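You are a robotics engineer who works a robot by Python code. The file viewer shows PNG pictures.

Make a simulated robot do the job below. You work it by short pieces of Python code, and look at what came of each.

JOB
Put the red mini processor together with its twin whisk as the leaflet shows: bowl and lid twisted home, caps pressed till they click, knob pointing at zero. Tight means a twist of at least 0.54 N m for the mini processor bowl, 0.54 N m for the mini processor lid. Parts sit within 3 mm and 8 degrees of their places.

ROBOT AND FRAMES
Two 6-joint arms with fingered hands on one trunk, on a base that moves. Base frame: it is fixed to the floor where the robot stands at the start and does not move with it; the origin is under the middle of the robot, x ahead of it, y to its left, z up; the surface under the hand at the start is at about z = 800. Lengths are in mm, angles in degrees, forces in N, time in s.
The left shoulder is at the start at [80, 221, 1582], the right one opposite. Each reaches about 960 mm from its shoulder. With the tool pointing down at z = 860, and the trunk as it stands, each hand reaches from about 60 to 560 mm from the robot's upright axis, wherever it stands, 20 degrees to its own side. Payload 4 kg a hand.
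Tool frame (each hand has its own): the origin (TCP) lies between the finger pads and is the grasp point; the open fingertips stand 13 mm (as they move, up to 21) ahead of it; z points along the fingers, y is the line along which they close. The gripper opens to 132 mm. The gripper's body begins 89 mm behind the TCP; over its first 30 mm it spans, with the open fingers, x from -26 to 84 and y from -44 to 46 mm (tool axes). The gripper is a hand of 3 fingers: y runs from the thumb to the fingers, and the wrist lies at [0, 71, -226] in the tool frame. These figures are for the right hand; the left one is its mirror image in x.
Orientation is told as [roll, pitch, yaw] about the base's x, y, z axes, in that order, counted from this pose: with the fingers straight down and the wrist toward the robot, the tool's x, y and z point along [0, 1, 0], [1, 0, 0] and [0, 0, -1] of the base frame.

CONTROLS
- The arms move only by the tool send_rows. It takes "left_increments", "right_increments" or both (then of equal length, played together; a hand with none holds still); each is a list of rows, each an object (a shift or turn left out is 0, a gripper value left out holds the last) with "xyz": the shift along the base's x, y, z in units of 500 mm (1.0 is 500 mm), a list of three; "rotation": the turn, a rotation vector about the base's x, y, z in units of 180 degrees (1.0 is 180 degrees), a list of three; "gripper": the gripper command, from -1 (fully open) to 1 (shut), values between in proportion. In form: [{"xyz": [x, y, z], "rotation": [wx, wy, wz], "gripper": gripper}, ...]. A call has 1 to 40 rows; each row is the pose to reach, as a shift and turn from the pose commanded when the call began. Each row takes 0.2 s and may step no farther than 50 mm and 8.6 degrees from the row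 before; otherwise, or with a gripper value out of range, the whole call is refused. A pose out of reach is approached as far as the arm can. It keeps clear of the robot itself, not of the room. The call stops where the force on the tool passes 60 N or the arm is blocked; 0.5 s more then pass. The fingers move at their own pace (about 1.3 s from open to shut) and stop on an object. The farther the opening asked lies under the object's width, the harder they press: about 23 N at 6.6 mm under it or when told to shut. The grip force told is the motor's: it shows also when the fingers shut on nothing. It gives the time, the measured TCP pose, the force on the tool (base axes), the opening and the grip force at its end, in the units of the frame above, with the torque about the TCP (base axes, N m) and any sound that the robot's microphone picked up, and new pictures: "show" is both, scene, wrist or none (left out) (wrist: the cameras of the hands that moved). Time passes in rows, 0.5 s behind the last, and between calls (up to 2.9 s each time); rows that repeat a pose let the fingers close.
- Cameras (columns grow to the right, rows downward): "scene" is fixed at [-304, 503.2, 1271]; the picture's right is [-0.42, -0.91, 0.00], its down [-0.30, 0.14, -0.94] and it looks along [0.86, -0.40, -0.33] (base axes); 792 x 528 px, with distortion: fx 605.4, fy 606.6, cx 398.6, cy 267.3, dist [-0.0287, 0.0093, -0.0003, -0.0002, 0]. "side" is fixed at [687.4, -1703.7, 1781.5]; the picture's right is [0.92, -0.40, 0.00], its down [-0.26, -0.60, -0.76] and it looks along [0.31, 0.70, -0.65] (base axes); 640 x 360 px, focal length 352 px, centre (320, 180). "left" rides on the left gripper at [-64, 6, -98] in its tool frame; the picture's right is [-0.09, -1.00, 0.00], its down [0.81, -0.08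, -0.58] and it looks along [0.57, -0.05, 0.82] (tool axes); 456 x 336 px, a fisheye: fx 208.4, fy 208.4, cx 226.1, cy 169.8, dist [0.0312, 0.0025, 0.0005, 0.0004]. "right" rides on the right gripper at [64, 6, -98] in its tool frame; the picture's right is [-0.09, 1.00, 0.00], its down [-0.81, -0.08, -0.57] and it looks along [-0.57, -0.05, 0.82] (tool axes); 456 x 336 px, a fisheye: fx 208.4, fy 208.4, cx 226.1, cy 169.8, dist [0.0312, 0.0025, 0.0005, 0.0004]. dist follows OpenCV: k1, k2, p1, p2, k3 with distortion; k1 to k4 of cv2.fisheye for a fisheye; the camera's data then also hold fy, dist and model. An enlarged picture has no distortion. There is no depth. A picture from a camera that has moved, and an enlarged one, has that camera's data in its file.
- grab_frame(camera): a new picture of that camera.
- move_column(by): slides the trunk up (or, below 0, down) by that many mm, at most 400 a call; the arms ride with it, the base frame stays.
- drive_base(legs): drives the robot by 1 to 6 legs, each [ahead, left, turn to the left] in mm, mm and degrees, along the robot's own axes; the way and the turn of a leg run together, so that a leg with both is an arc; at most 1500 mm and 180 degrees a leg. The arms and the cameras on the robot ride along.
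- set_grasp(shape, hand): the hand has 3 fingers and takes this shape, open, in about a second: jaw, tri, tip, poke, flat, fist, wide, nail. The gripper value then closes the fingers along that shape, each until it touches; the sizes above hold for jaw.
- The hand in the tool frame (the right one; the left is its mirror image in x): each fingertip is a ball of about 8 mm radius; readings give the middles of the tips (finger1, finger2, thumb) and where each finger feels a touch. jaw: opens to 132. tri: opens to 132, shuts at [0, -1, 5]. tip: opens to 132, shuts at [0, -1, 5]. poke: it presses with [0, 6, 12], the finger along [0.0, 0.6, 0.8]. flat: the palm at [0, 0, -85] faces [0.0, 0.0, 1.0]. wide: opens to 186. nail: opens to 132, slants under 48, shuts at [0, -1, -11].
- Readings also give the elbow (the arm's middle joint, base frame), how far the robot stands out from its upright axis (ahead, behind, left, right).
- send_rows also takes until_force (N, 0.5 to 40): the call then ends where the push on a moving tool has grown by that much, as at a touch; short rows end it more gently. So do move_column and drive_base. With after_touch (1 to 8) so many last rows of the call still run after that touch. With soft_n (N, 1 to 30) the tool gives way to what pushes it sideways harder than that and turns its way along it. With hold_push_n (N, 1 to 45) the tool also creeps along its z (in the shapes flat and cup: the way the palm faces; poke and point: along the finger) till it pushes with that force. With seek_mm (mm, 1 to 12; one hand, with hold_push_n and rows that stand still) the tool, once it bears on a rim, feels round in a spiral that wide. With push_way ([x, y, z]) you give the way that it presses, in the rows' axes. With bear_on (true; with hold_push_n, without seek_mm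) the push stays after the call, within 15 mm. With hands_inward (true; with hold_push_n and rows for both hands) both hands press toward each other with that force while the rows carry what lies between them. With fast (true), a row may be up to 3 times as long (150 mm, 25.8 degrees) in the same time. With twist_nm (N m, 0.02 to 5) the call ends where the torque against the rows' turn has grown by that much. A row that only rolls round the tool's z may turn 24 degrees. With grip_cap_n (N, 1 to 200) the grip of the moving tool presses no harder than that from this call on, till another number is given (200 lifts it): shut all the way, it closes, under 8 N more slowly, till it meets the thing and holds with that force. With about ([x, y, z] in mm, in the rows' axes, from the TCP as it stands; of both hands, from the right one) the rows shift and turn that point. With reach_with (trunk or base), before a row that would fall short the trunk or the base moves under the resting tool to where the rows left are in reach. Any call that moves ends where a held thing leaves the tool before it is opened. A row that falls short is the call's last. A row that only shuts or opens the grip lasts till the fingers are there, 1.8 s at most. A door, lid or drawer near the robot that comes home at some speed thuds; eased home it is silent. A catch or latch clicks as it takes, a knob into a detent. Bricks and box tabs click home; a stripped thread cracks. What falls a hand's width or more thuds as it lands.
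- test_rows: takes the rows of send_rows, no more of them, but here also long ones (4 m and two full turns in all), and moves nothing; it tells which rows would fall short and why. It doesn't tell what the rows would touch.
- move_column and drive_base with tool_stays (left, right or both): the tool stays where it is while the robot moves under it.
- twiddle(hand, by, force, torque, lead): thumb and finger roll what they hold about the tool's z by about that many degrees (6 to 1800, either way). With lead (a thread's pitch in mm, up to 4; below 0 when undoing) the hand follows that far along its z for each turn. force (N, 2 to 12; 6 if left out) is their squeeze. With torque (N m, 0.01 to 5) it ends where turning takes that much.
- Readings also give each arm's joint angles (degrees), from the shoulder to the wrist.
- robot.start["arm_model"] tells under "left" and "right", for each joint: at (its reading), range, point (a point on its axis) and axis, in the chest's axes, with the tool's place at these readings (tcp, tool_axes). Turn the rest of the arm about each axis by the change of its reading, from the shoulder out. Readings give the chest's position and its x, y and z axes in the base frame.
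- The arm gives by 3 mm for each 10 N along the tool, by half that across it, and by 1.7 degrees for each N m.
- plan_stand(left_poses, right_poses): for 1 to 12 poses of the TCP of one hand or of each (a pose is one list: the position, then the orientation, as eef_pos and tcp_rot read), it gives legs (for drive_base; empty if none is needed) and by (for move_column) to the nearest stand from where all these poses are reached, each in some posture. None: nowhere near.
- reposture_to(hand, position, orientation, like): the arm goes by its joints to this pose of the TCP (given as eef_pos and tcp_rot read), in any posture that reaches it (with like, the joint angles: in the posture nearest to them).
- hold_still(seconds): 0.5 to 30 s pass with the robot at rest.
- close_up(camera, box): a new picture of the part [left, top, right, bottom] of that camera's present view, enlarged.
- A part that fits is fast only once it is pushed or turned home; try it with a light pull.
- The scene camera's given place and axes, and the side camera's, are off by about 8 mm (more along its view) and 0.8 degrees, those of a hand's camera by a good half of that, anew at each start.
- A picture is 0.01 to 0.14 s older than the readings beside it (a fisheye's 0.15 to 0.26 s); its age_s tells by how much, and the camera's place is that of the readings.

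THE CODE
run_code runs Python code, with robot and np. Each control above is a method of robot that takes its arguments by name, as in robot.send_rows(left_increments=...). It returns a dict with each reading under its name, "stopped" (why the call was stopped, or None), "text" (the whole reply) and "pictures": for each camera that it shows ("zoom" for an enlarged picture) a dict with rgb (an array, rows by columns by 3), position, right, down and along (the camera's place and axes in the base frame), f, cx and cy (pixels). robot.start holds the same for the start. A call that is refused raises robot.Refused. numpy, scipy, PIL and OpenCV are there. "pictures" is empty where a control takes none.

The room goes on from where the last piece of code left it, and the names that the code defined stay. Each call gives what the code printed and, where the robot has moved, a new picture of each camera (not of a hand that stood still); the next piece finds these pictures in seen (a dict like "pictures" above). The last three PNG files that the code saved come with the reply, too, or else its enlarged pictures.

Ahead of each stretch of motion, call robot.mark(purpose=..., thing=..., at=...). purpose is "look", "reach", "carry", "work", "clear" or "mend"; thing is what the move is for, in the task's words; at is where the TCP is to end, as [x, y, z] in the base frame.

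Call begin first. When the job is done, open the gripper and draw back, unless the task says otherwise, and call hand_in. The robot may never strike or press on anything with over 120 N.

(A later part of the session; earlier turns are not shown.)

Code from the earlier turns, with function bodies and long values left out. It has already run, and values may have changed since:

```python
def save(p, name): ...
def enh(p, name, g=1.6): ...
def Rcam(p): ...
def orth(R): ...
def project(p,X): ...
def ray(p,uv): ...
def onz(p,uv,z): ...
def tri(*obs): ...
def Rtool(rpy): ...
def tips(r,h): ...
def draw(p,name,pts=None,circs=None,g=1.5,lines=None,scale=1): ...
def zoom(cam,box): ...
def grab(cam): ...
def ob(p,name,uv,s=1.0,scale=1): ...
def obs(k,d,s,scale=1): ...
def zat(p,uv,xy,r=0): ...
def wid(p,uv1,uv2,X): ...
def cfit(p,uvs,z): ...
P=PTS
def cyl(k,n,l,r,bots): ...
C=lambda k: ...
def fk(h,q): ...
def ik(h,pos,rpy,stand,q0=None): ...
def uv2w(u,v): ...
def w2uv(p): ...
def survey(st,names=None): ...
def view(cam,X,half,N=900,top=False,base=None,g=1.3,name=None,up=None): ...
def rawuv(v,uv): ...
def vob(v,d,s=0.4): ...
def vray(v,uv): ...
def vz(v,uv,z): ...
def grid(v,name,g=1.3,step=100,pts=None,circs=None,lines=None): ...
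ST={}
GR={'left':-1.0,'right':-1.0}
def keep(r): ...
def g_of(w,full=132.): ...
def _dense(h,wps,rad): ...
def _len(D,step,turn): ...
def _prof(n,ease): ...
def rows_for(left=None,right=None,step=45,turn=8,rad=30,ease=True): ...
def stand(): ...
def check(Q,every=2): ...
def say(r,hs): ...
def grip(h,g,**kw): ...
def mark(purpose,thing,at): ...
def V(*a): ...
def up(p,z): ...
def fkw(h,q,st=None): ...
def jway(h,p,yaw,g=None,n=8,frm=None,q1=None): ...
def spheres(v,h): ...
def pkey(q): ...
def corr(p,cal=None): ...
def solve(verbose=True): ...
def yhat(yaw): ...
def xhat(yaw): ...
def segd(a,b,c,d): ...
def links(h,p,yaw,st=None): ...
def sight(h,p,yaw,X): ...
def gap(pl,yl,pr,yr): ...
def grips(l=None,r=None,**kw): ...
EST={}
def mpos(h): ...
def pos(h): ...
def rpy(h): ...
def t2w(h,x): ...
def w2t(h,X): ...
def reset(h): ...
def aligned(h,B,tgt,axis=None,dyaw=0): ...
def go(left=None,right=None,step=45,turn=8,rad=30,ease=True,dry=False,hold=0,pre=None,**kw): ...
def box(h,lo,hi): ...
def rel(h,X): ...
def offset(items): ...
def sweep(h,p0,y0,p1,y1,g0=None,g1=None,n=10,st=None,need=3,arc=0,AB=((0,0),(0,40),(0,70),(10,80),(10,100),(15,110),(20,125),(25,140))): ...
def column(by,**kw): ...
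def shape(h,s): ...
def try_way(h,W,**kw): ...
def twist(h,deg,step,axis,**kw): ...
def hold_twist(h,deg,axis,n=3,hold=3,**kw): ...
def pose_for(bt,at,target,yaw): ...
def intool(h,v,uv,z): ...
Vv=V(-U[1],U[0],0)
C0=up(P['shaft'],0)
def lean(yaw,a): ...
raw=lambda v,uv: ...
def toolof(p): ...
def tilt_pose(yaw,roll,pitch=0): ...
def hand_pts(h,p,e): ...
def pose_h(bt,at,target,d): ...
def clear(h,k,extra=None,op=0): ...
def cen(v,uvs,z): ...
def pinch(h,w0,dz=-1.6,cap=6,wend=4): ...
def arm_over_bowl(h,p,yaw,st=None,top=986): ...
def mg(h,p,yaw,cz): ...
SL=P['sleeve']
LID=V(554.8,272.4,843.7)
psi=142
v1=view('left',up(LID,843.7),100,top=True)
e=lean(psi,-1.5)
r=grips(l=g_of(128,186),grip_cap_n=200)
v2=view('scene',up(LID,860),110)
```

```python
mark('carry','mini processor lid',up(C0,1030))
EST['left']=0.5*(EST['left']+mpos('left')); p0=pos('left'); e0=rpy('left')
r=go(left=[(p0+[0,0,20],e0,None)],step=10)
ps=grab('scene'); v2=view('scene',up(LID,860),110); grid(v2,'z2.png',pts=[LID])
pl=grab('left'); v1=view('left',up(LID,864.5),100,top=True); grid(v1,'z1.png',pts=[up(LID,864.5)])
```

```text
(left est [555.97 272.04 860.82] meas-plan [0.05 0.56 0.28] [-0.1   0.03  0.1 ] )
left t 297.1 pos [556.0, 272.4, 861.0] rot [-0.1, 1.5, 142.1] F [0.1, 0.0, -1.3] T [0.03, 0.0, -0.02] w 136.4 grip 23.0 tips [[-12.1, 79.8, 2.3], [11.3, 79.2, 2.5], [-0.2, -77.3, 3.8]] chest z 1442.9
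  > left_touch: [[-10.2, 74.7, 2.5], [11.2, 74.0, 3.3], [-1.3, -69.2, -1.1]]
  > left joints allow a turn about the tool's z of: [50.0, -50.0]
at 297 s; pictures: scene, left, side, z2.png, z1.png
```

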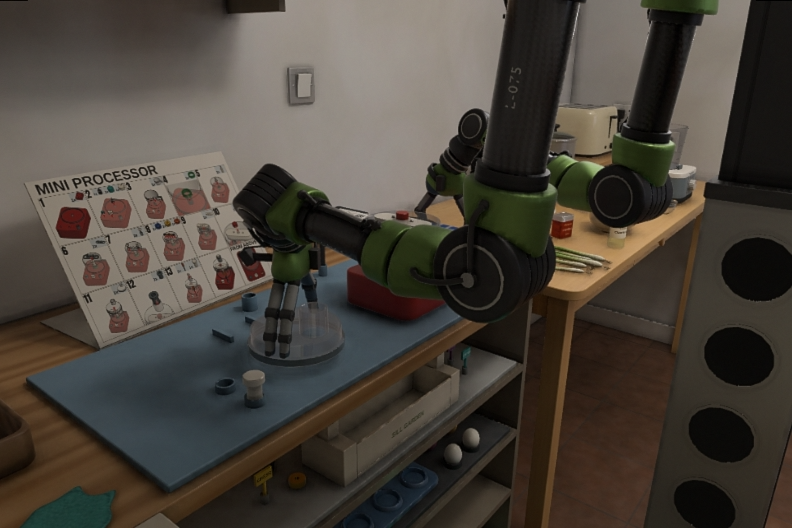

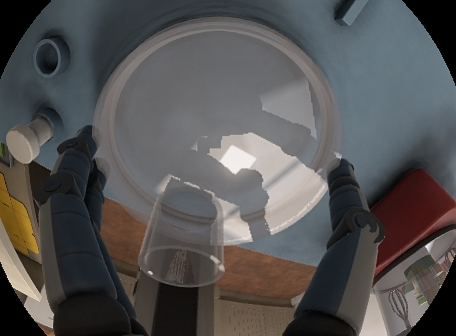

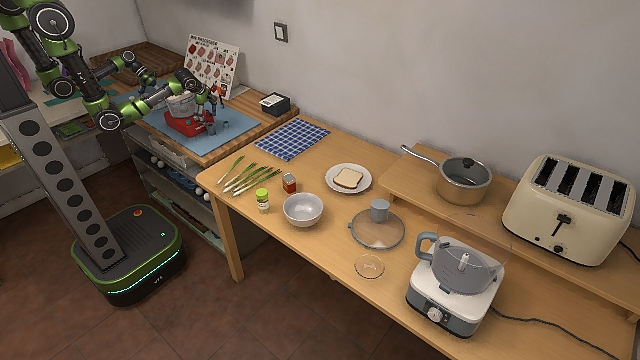

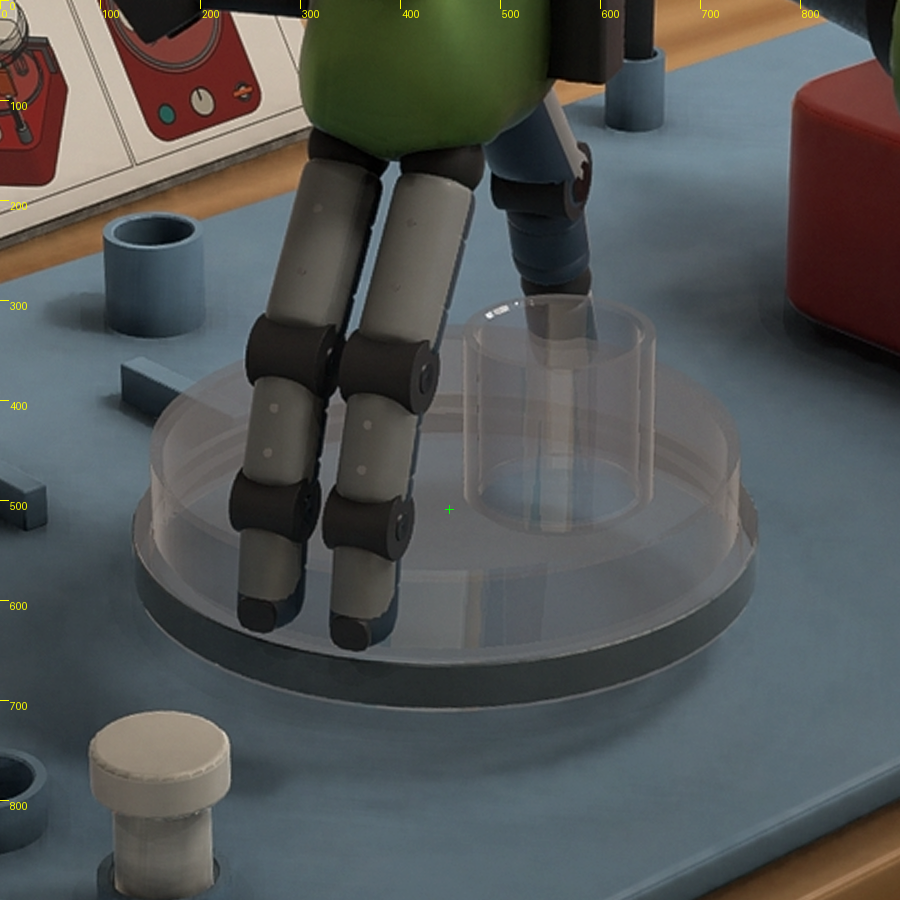

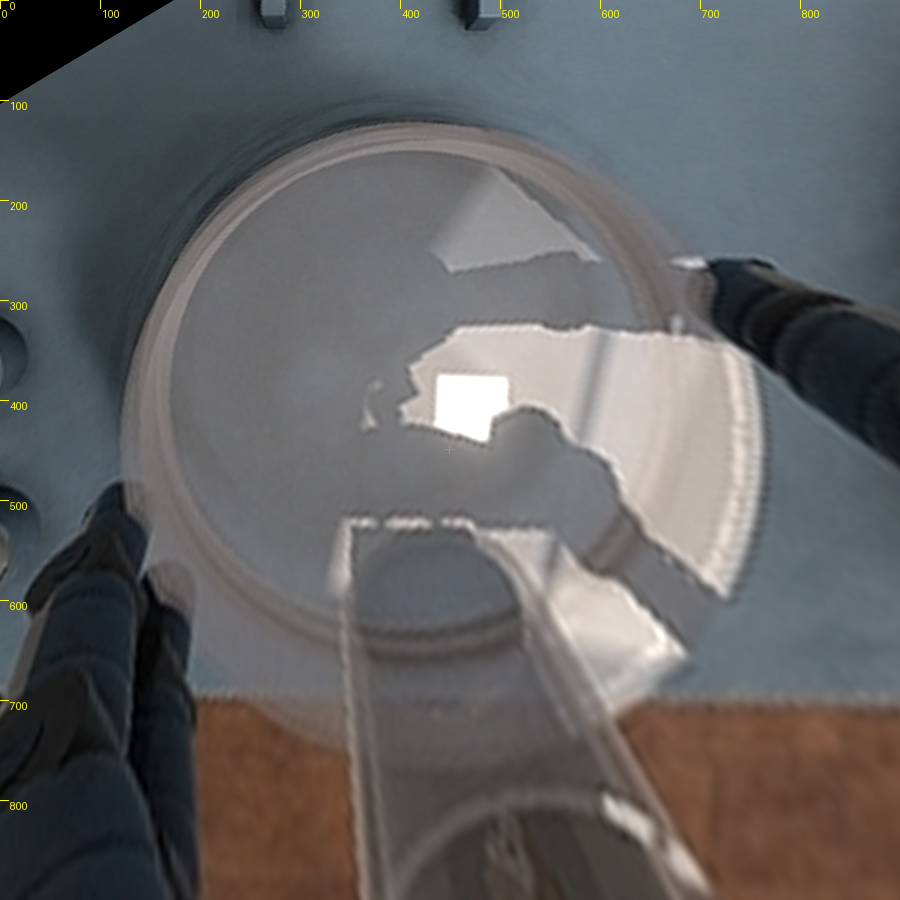

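```python
p0=pos('left')
r=keep(robot.move_column(by=140.0,tool_stays='right')); say(r,['left','right'])
EST['left']=0.5*(p0+[0,0,r['chest position'][2]-1442.9]+mpos('left')); reset('right')
yl=97.0
hl=up(C0,1032)-2.8*yhat(yl)
pathL=[(pos('left')+[10,-18,35],lean(psi-4,-1.5),None),(up(hl,1042)+[-25,47,0],lean(yl+8,-1.5),None),(hl,lean(yl,-1.5),None)]
if r['left_width']>130:
    r=go(left=pathL,step=40,turn=7)
pl=grab('left'); v1=view('left',up(C0,1003),100,top=True); grid(v1,'z1.png',pts=[up(C0,1003),up(C0,976.5)])
ps=grab('scene'); v2=view('scene',up(C0,1000),100); grid(v2,'z2.png',pts=[up(C0,976.5)])
v3=view('side',up(C0,1000),105); grid(v3,'z3.png',pts=[up(C0,976.5)])
```

```text
left t 299.9 pos [557.2, 271.6, 998.4] rot [-0.1, 1.5, 142.0] F [-0.2, 0.5, -0.5] T [-0.01, 0.01, -0.02] w 136.4 grip 22.8 tips [[-12.2, 78.4, 2.6], [11.3, 79.2, 2.5], [-0.2, -77.3, 3.8]] chest z 1579.3
right t 299.9 pos [784.6, -124.2, 904.4] rot [0.2, 0.0, -139.8] F [0.2, 0.0, -0.2] T [0.01, -0.03, 0.0] w 65.7 grip 0.2 tips [[13.0, 41.3, 5.0], [-12.1, 40.1, 5.1], [-0.4, -42.3, 3.6]] chest z 1579.3
  > left_touch: [[-9.9, 74.2, 2.5], [10.8, 74.1, 4.0], [-0.6, -69.1, -0.4]]
  (left est [ 687.08   22.35 1032.88] meas-plan [ 0.34 -1.46  2.5 ] [0.4 0.1 0.1] )
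left t 302.3 pos [687.3, 21.4, 1034.5] rot [0.4, 1.6, 97.1] F [-0.5, -0.1, -2.0] T [0.01, 0.0, 0.03] w 135.3 grip 23.1 tips [[-12.2, 78.4, 2.6], [12.5, 78.7, 3.3], [-0.2, -77.3, 3.8]] chest z 1579.8
  > left_touch: [[-10.1, 73.8, 2.0], [10.5, 73.9, 3.7], [-0.4, -69.4, 0.3]]
  > left joints allow a turn about the tool's z of: [50.0, -60.0]
at 302 s; pictures: scene, left, side, z1.png, z2.png, z3.png
```

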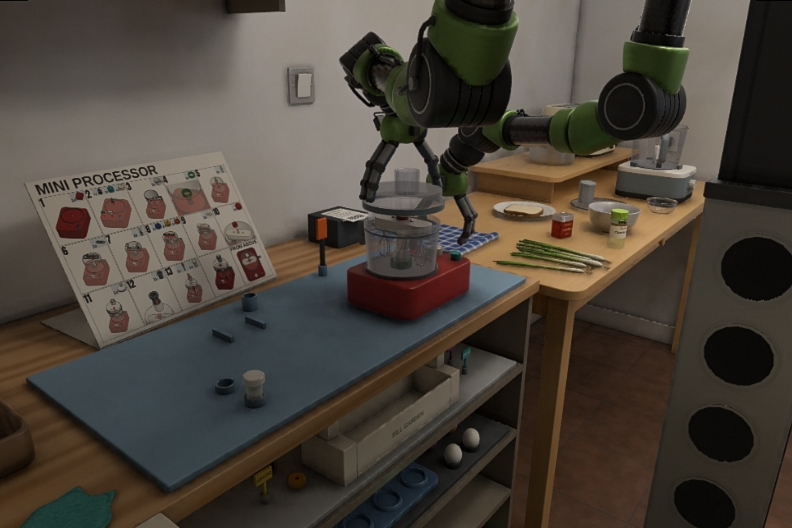

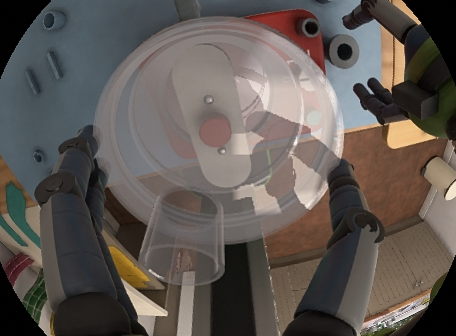

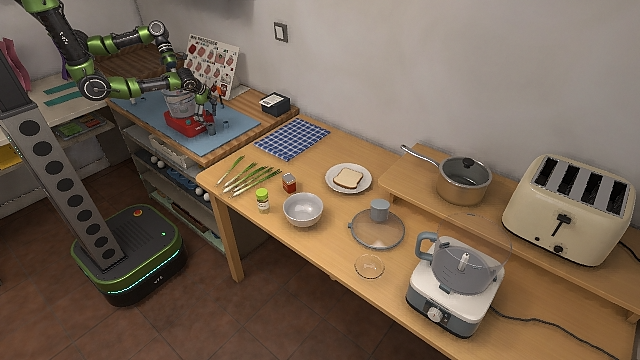

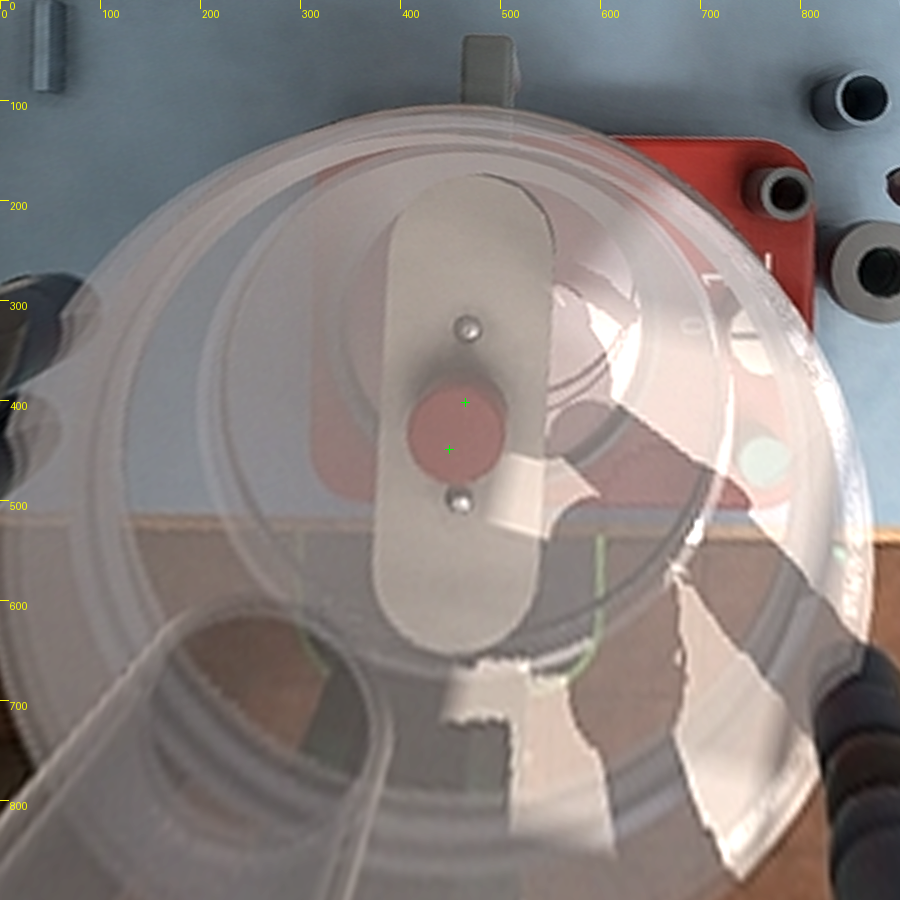

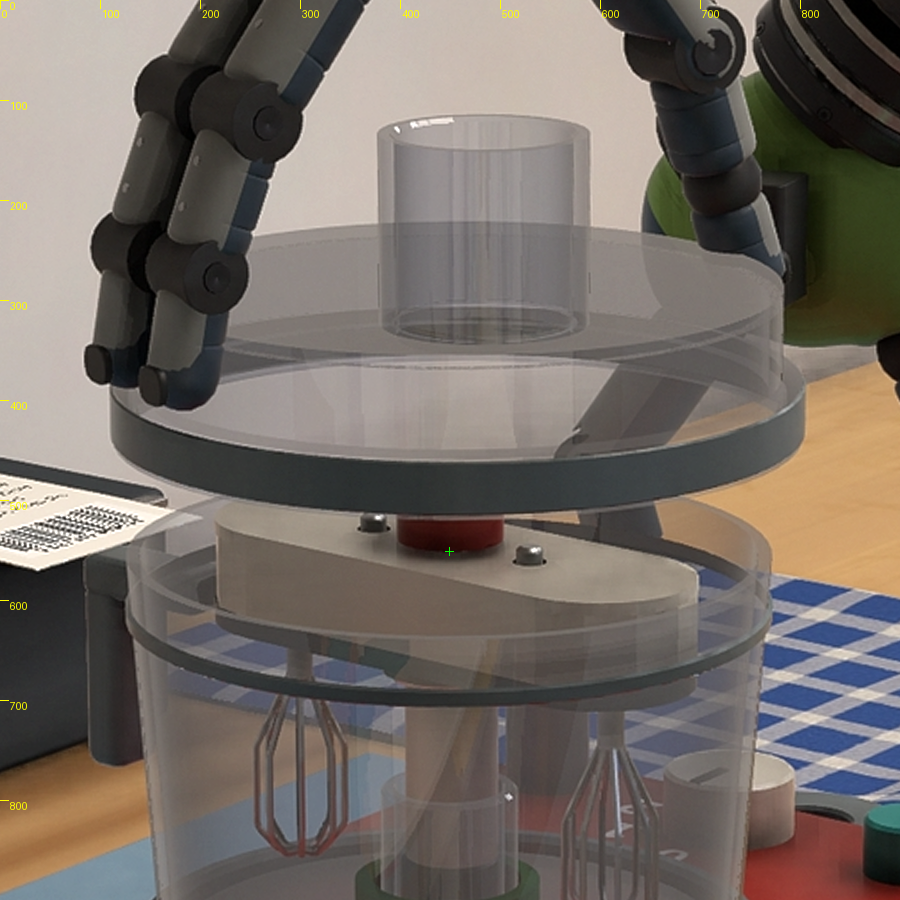

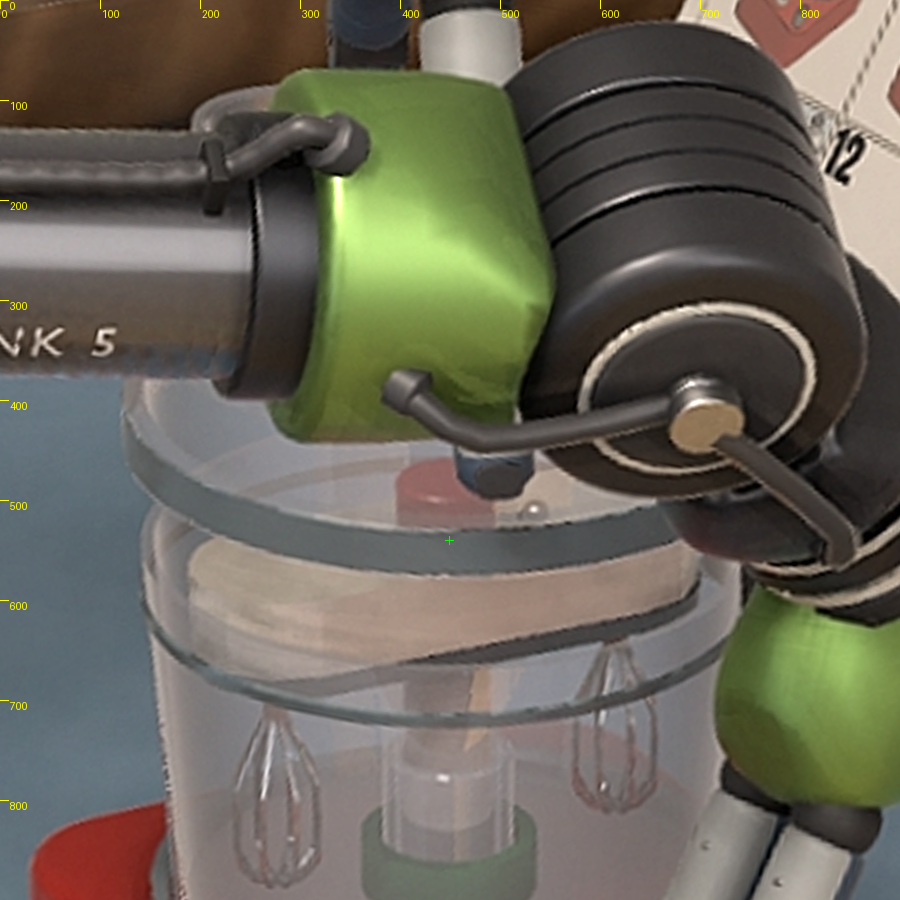

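```python
p0=pos('left'); d=V(-0.9,2.6,0); e=lean(yl,-0.8)
mark('carry','mini processor lid',up(p0+d,994))
r=go(left=[(p0+d+[0,0,-14],e,None),(up(p0+d,989),e,None)],step=7,rad=2,until_force=4)
ps=grab('scene'); v2=view('scene',up(C0,990),100); grid(v2,'z2.png',pts=[up(C0,976.5)])
v3=view('side',up(C0,990),105); grid(v3,'z3.png',pts=[up(C0,976.5)])
```

```text
(left off plan by [-0.58 -0.65 10.2 ] [0.  0.2 0. ] )
STOPPED: stopped in row 8 (left hand): the force on the tool changed by as much as was asked; the commanded pose now lies on the row's line, as far along as the tool got
left t 304.8 pos [685.6, 24.3, 999.2] rot [0.0, 1.0, 97.0] F [-0.3, -0.8, 0.6] T [-0.08, -0.02, 0.0] w 134.2 grip 23.0 tips [[-11.7, 77.7, 3.7], [12.5, 78.4, 2.6], [-0.2, -77.3, 3.8]] chest z 1579.7
  > left_touch: [[-10.3, 73.8, 3.9], [10.6, 72.9, 3.2], [0.0, -69.7, -0.2]]
  > left joints allow a turn about the tool's z of: [60.0, -60.0]
  > stopped in row 8 (left hand): the force on the tool changed by as much as was asked; the commanded pose now lies on the row's line, as far along as the tool got
at 305 s; pictures: scene, left, side, z2.png, z3.png
```

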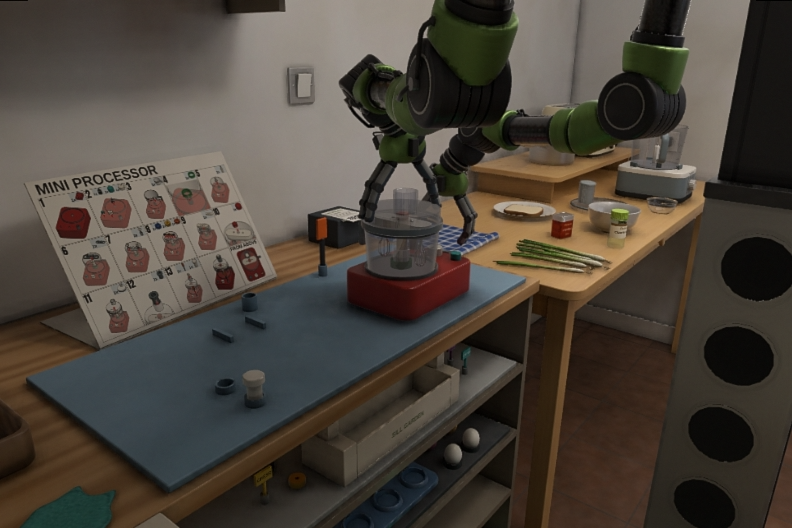

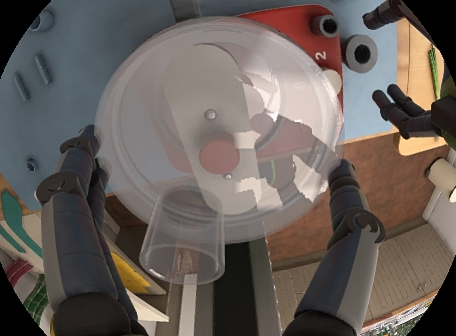

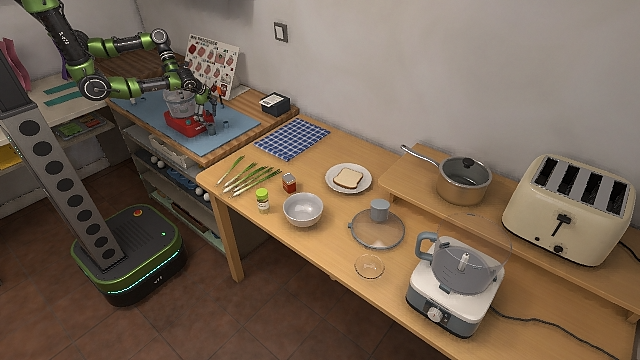

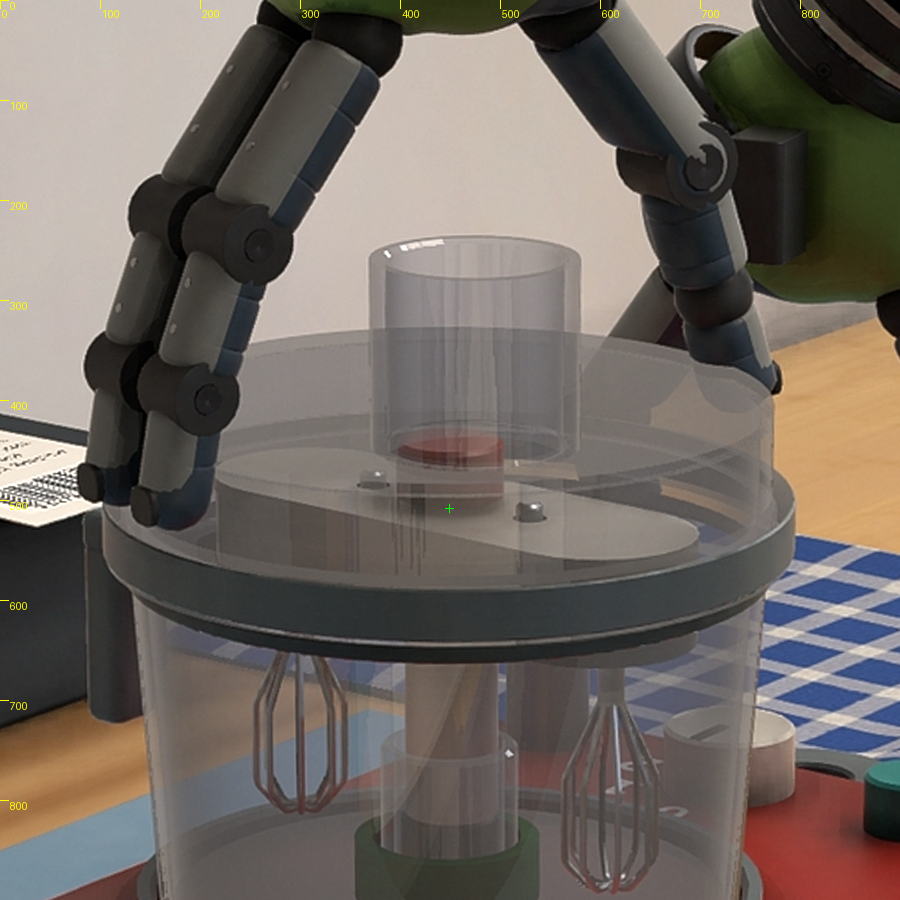

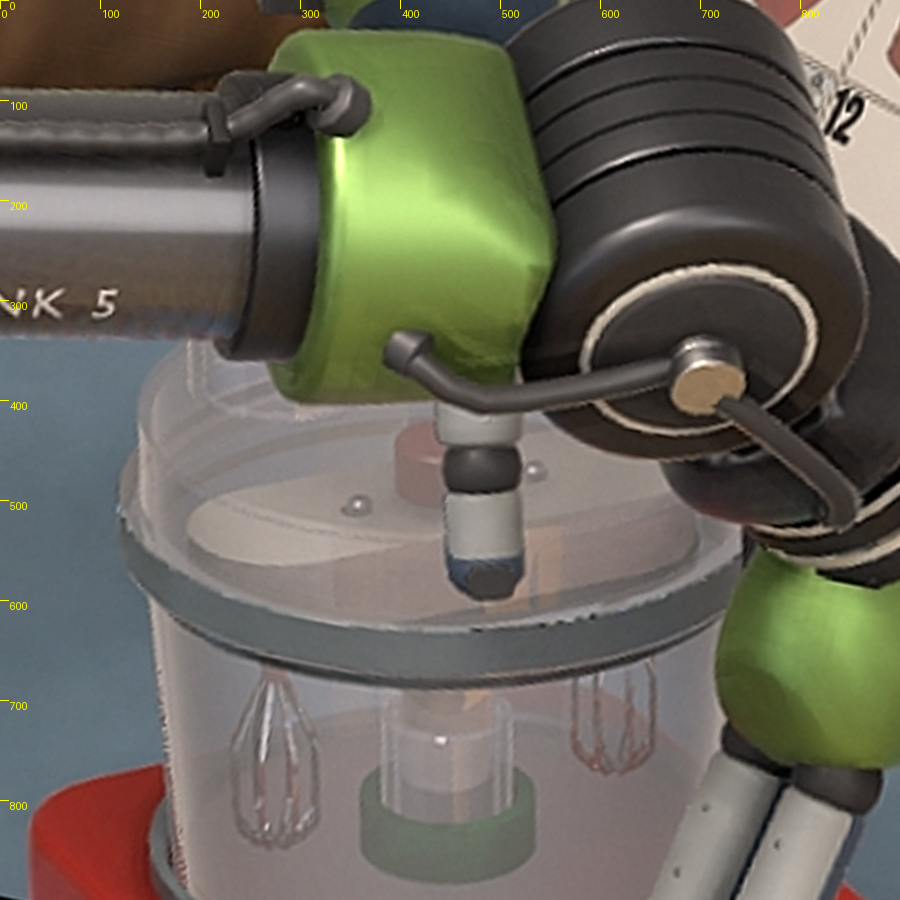

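```python
mark('work','mini processor lid',up(pos('left'),996))
y0=ST['left_tcp_rot'][2]
r=twist('left',-46,2,up(C0,990),twist_nm=0.8,hold_push_n=6)
print(r['left_tcp_rot'][2]-y0)
ps=grab('scene'); v2=view('scene',up(C0,990),100); grid(v2,'z2.png',pts=[up(C0,976.5),up(C0+40*Vv,1042)])
pl=grab('left'); v1=view('left',up(C0,1000),100,top=True); grid(v1,'z1.png',pts=[up(C0,1000),up(C0+40*Vv,1000)])
```

```text
left t 311.4 pos [686.0, 25.4, 999.4] rot [-0.1, 1.0, 51.8] F [0.2, 1.0, 4.4] T [-0.24, 0.16, 0.49] w 135.2 grip 22.6 tips [[-11.4, 79.1, 3.8], [12.5, 78.4, 2.6], [0.2, -76.0, 3.4]] chest z 1579.8
  > left_touch: [[-10.2, 73.4, 2.0], [11.0, 72.8, 3.1], [0.0, -69.1, 1.5]]
  > left joints allow a turn about the tool's z of: [20.0, -110.0]
-45.2
at 311 s; pictures: scene, left, side, z2.png, z1.png
```

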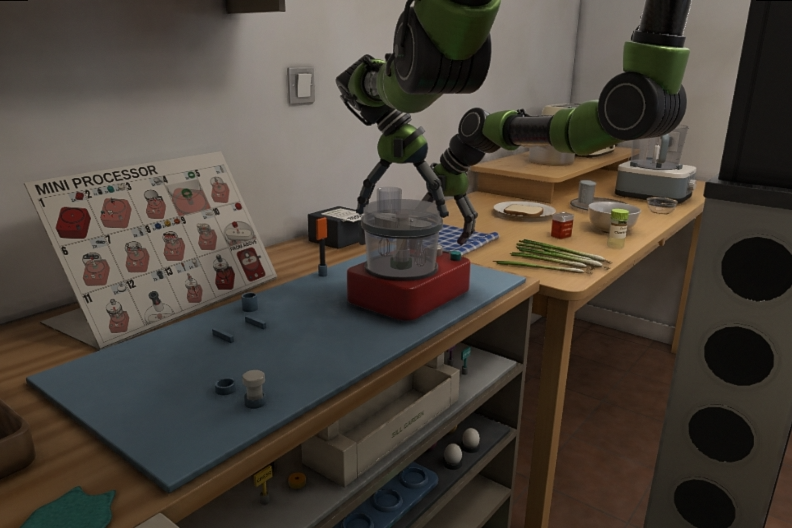

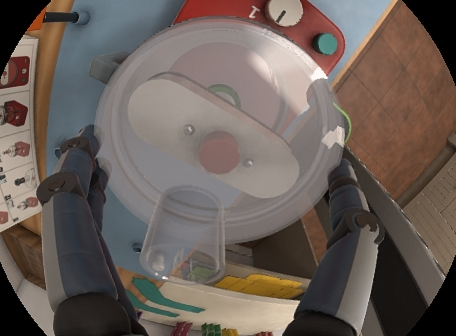

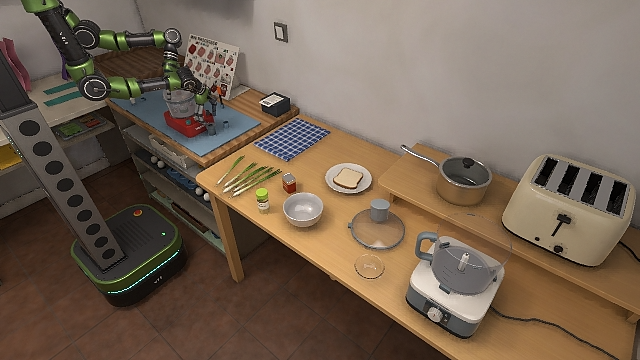

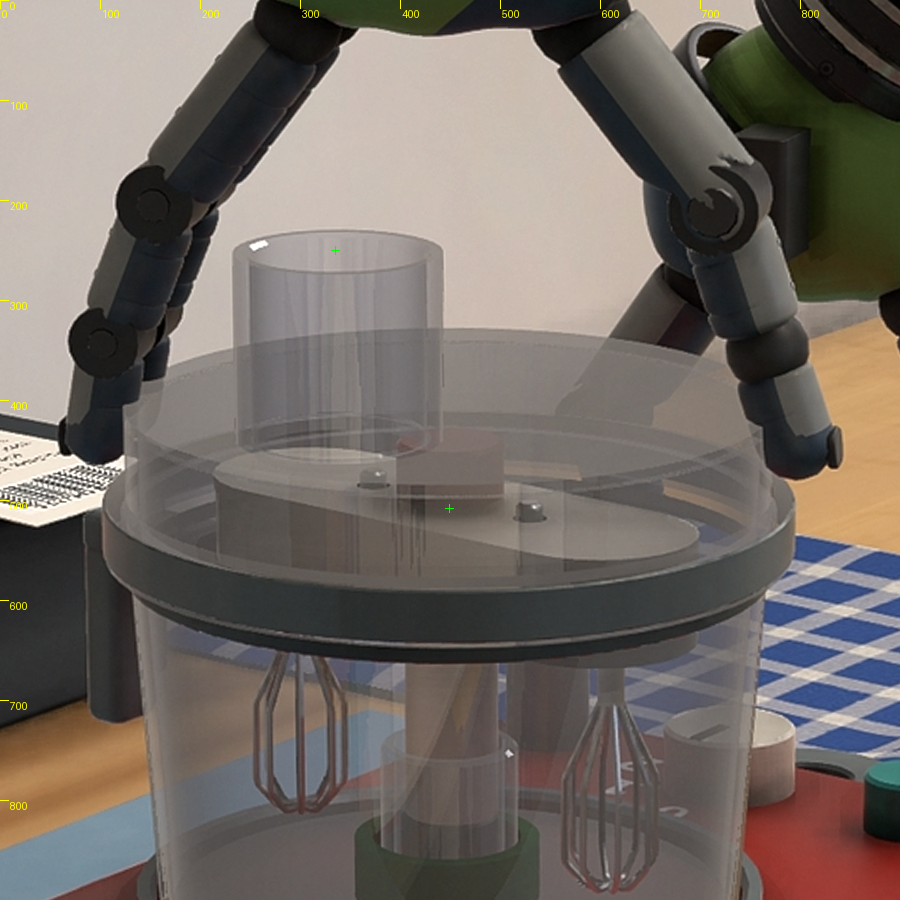

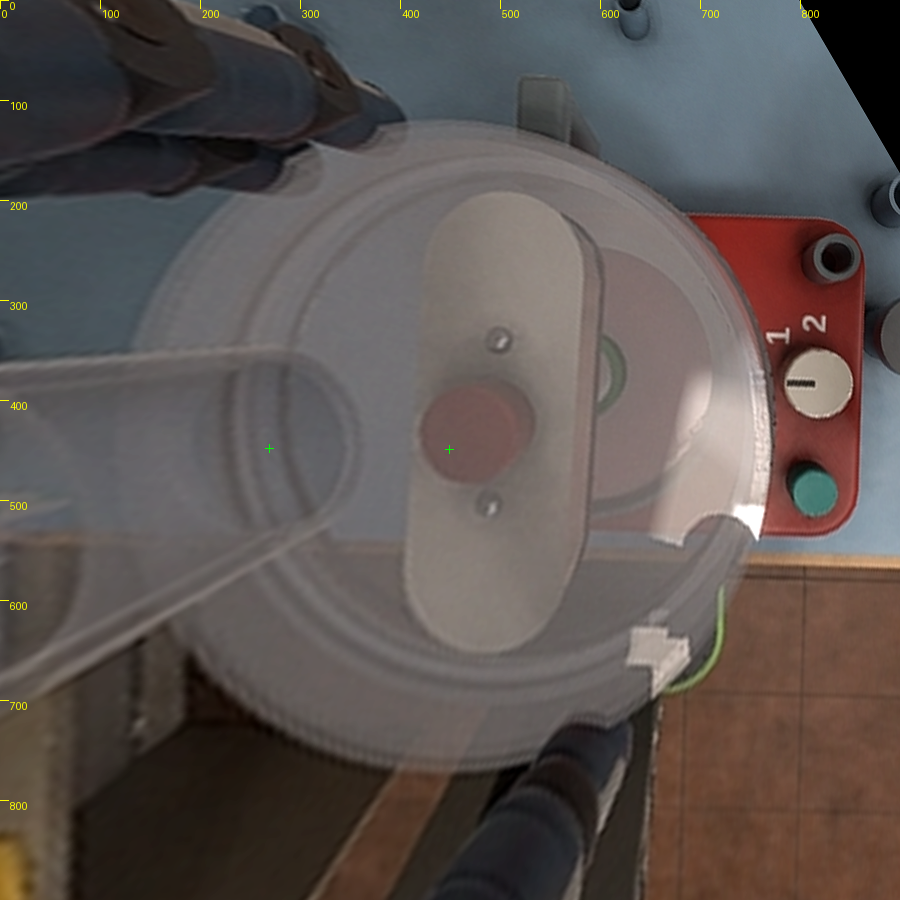

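```python
r=hold_twist('left',-2.2,up(C0,990),n=3,hold=2,twist_nm=0.6)
ps=grab('scene'); v2=view('scene',up(C0,990),100); grid(v2,'z2.png',pts=[up(C0,976.5),up(C0+40*Vv,1042)])
```

```text
STOPPED: stopped in row 5 (left hand): the torque grew by the amount asked; the commanded pose is now the measured one
left t 312.7 pos [686.2, 24.1, 997.4] rot [0.0, 1.1, 51.4] F [-1.2, -0.4, 0.6] T [-0.05, 0.02, 0.26] w 135.2 grip 23.0 tips [[-12.2, 77.6, 4.1], [12.5, 78.4, 2.6], [0.2, -76.0, 3.4]] chest z 1579.7
  > left_mean force: [-0.08, -1.32, 3.92]
  > left_touch: [[-10.1, 74.0, 4.5], [11.3, 73.3, 2.6], [-0.3, -69.8, 0.8]]
  > right_mean force: [0.16, 0.71, 0.93]
  > left joints allow a turn about the tool's z of: [20.0, -110.0]
  > stopped in row 5 (left hand): the torque grew by the amount asked; the commanded pose is now the measured one
at 313 s; pictures: scene, side, z2.png
```

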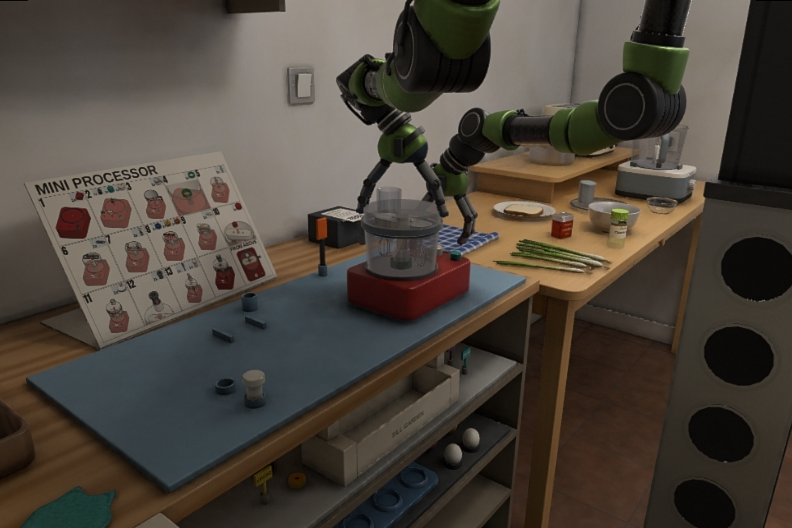

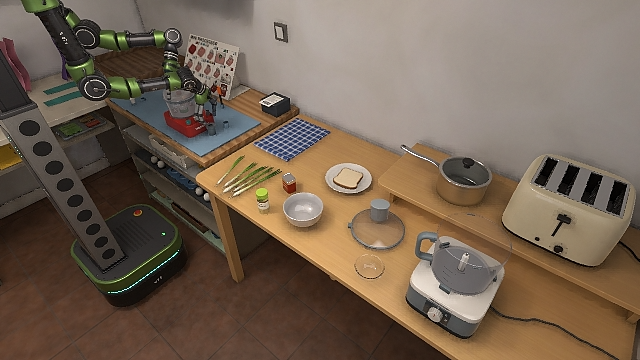

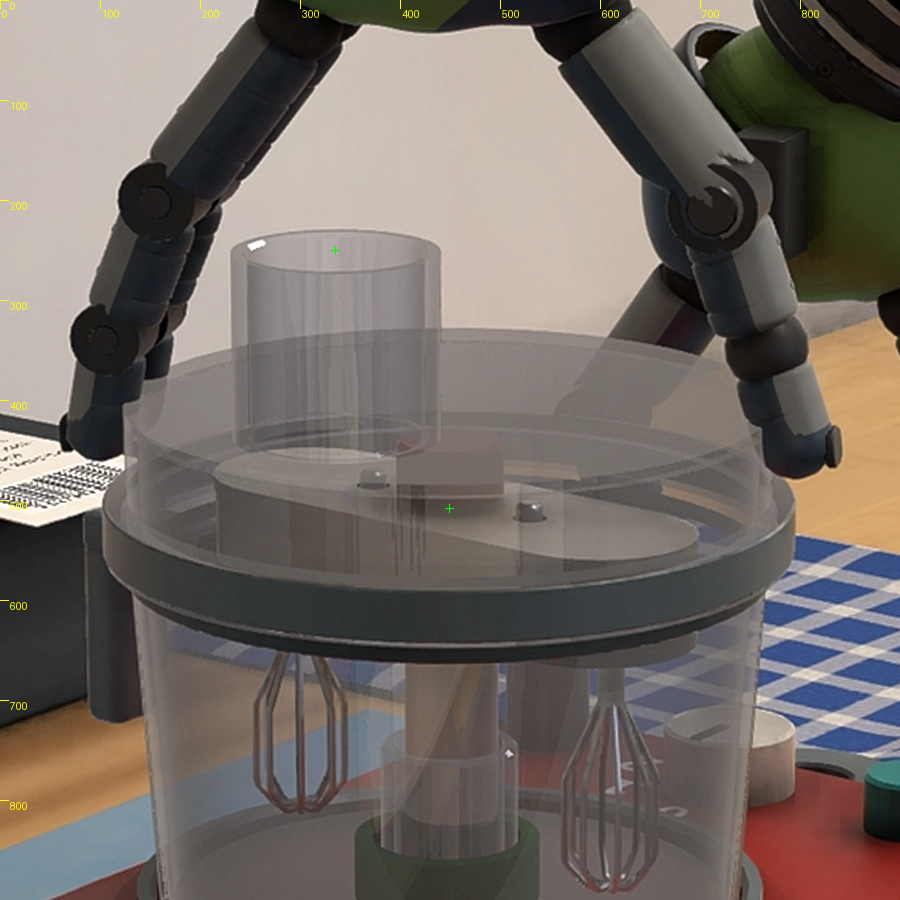

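```python
r=hold_twist('left',-1.3,up(C0,990),n=2,hold=2)
ps=grab('scene'); v2=view('scene',up(C0,990),100); grid(v2,'z2.png',pts=[up(C0,976.5),up(C0+40*Vv,1042)])
```

```text
left t 313.5 pos [686.1, 24.2, 997.5] rot [0.1, 1.2, 51.0] F [-0.6, -1.7, 0.1] T [-0.06, 0.01, 0.7] w 135.2 grip 23.0 tips [[-12.2, 77.6, 4.1], [12.5, 78.4, 2.6], [0.2, -76.0, 3.4]] chest z 1579.8
  > left_mean force: [-0.06, -1.27, -0.35]
  > left_touch: [[-10.7, 74.6, 4.1], [10.8, 73.0, 2.1], [-0.3, -70.4, 2.4]]
  > right_mean force: [0.24, 0.38, 0.05]
  > left joints allow a turn about the tool's z of: [10.0, -110.0]
at 314 s; pictures: scene, side, z2.png
```

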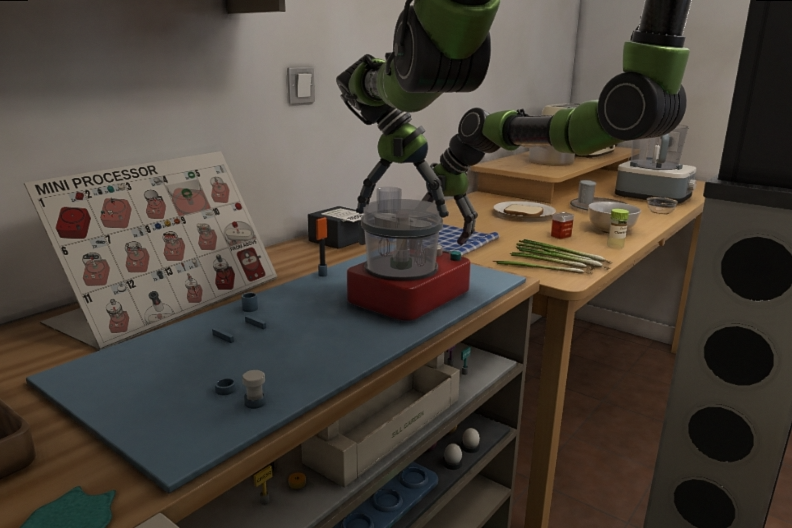

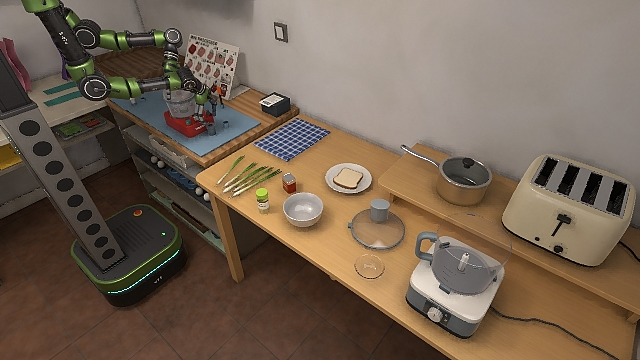

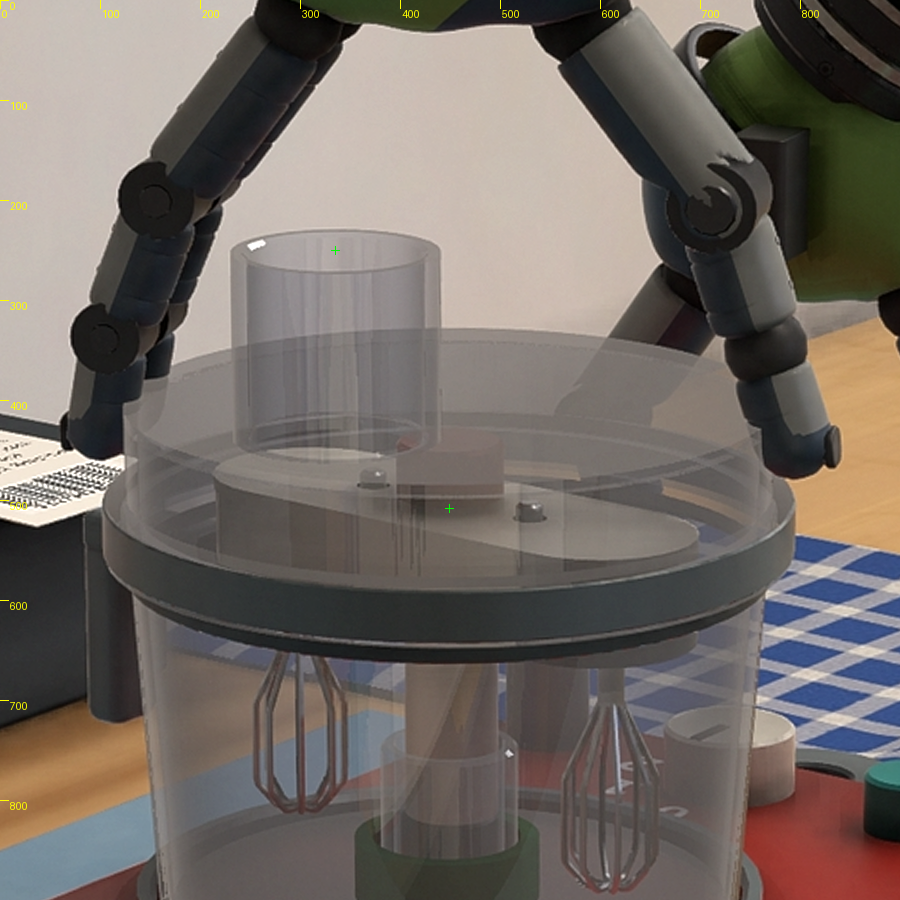

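```python
pr=grab('right'); vr=view('right',SL,50,top=True); grid(vr,'z1.png',pts=[SL,up(pos('right'),862.3)])
vd=view('side',up(SL,845),50); grid(vd,'z2.png',pts=[SL,up(SL,811.5)])
vs=view('scene',up(P['pusher'],840),45); grid(vs,'z3.png',pts=[P['pusher'],up(P['pusher'],811.5)])
```

```text
at 314 s; pictures: z1.png, z2.png, z3.png
```

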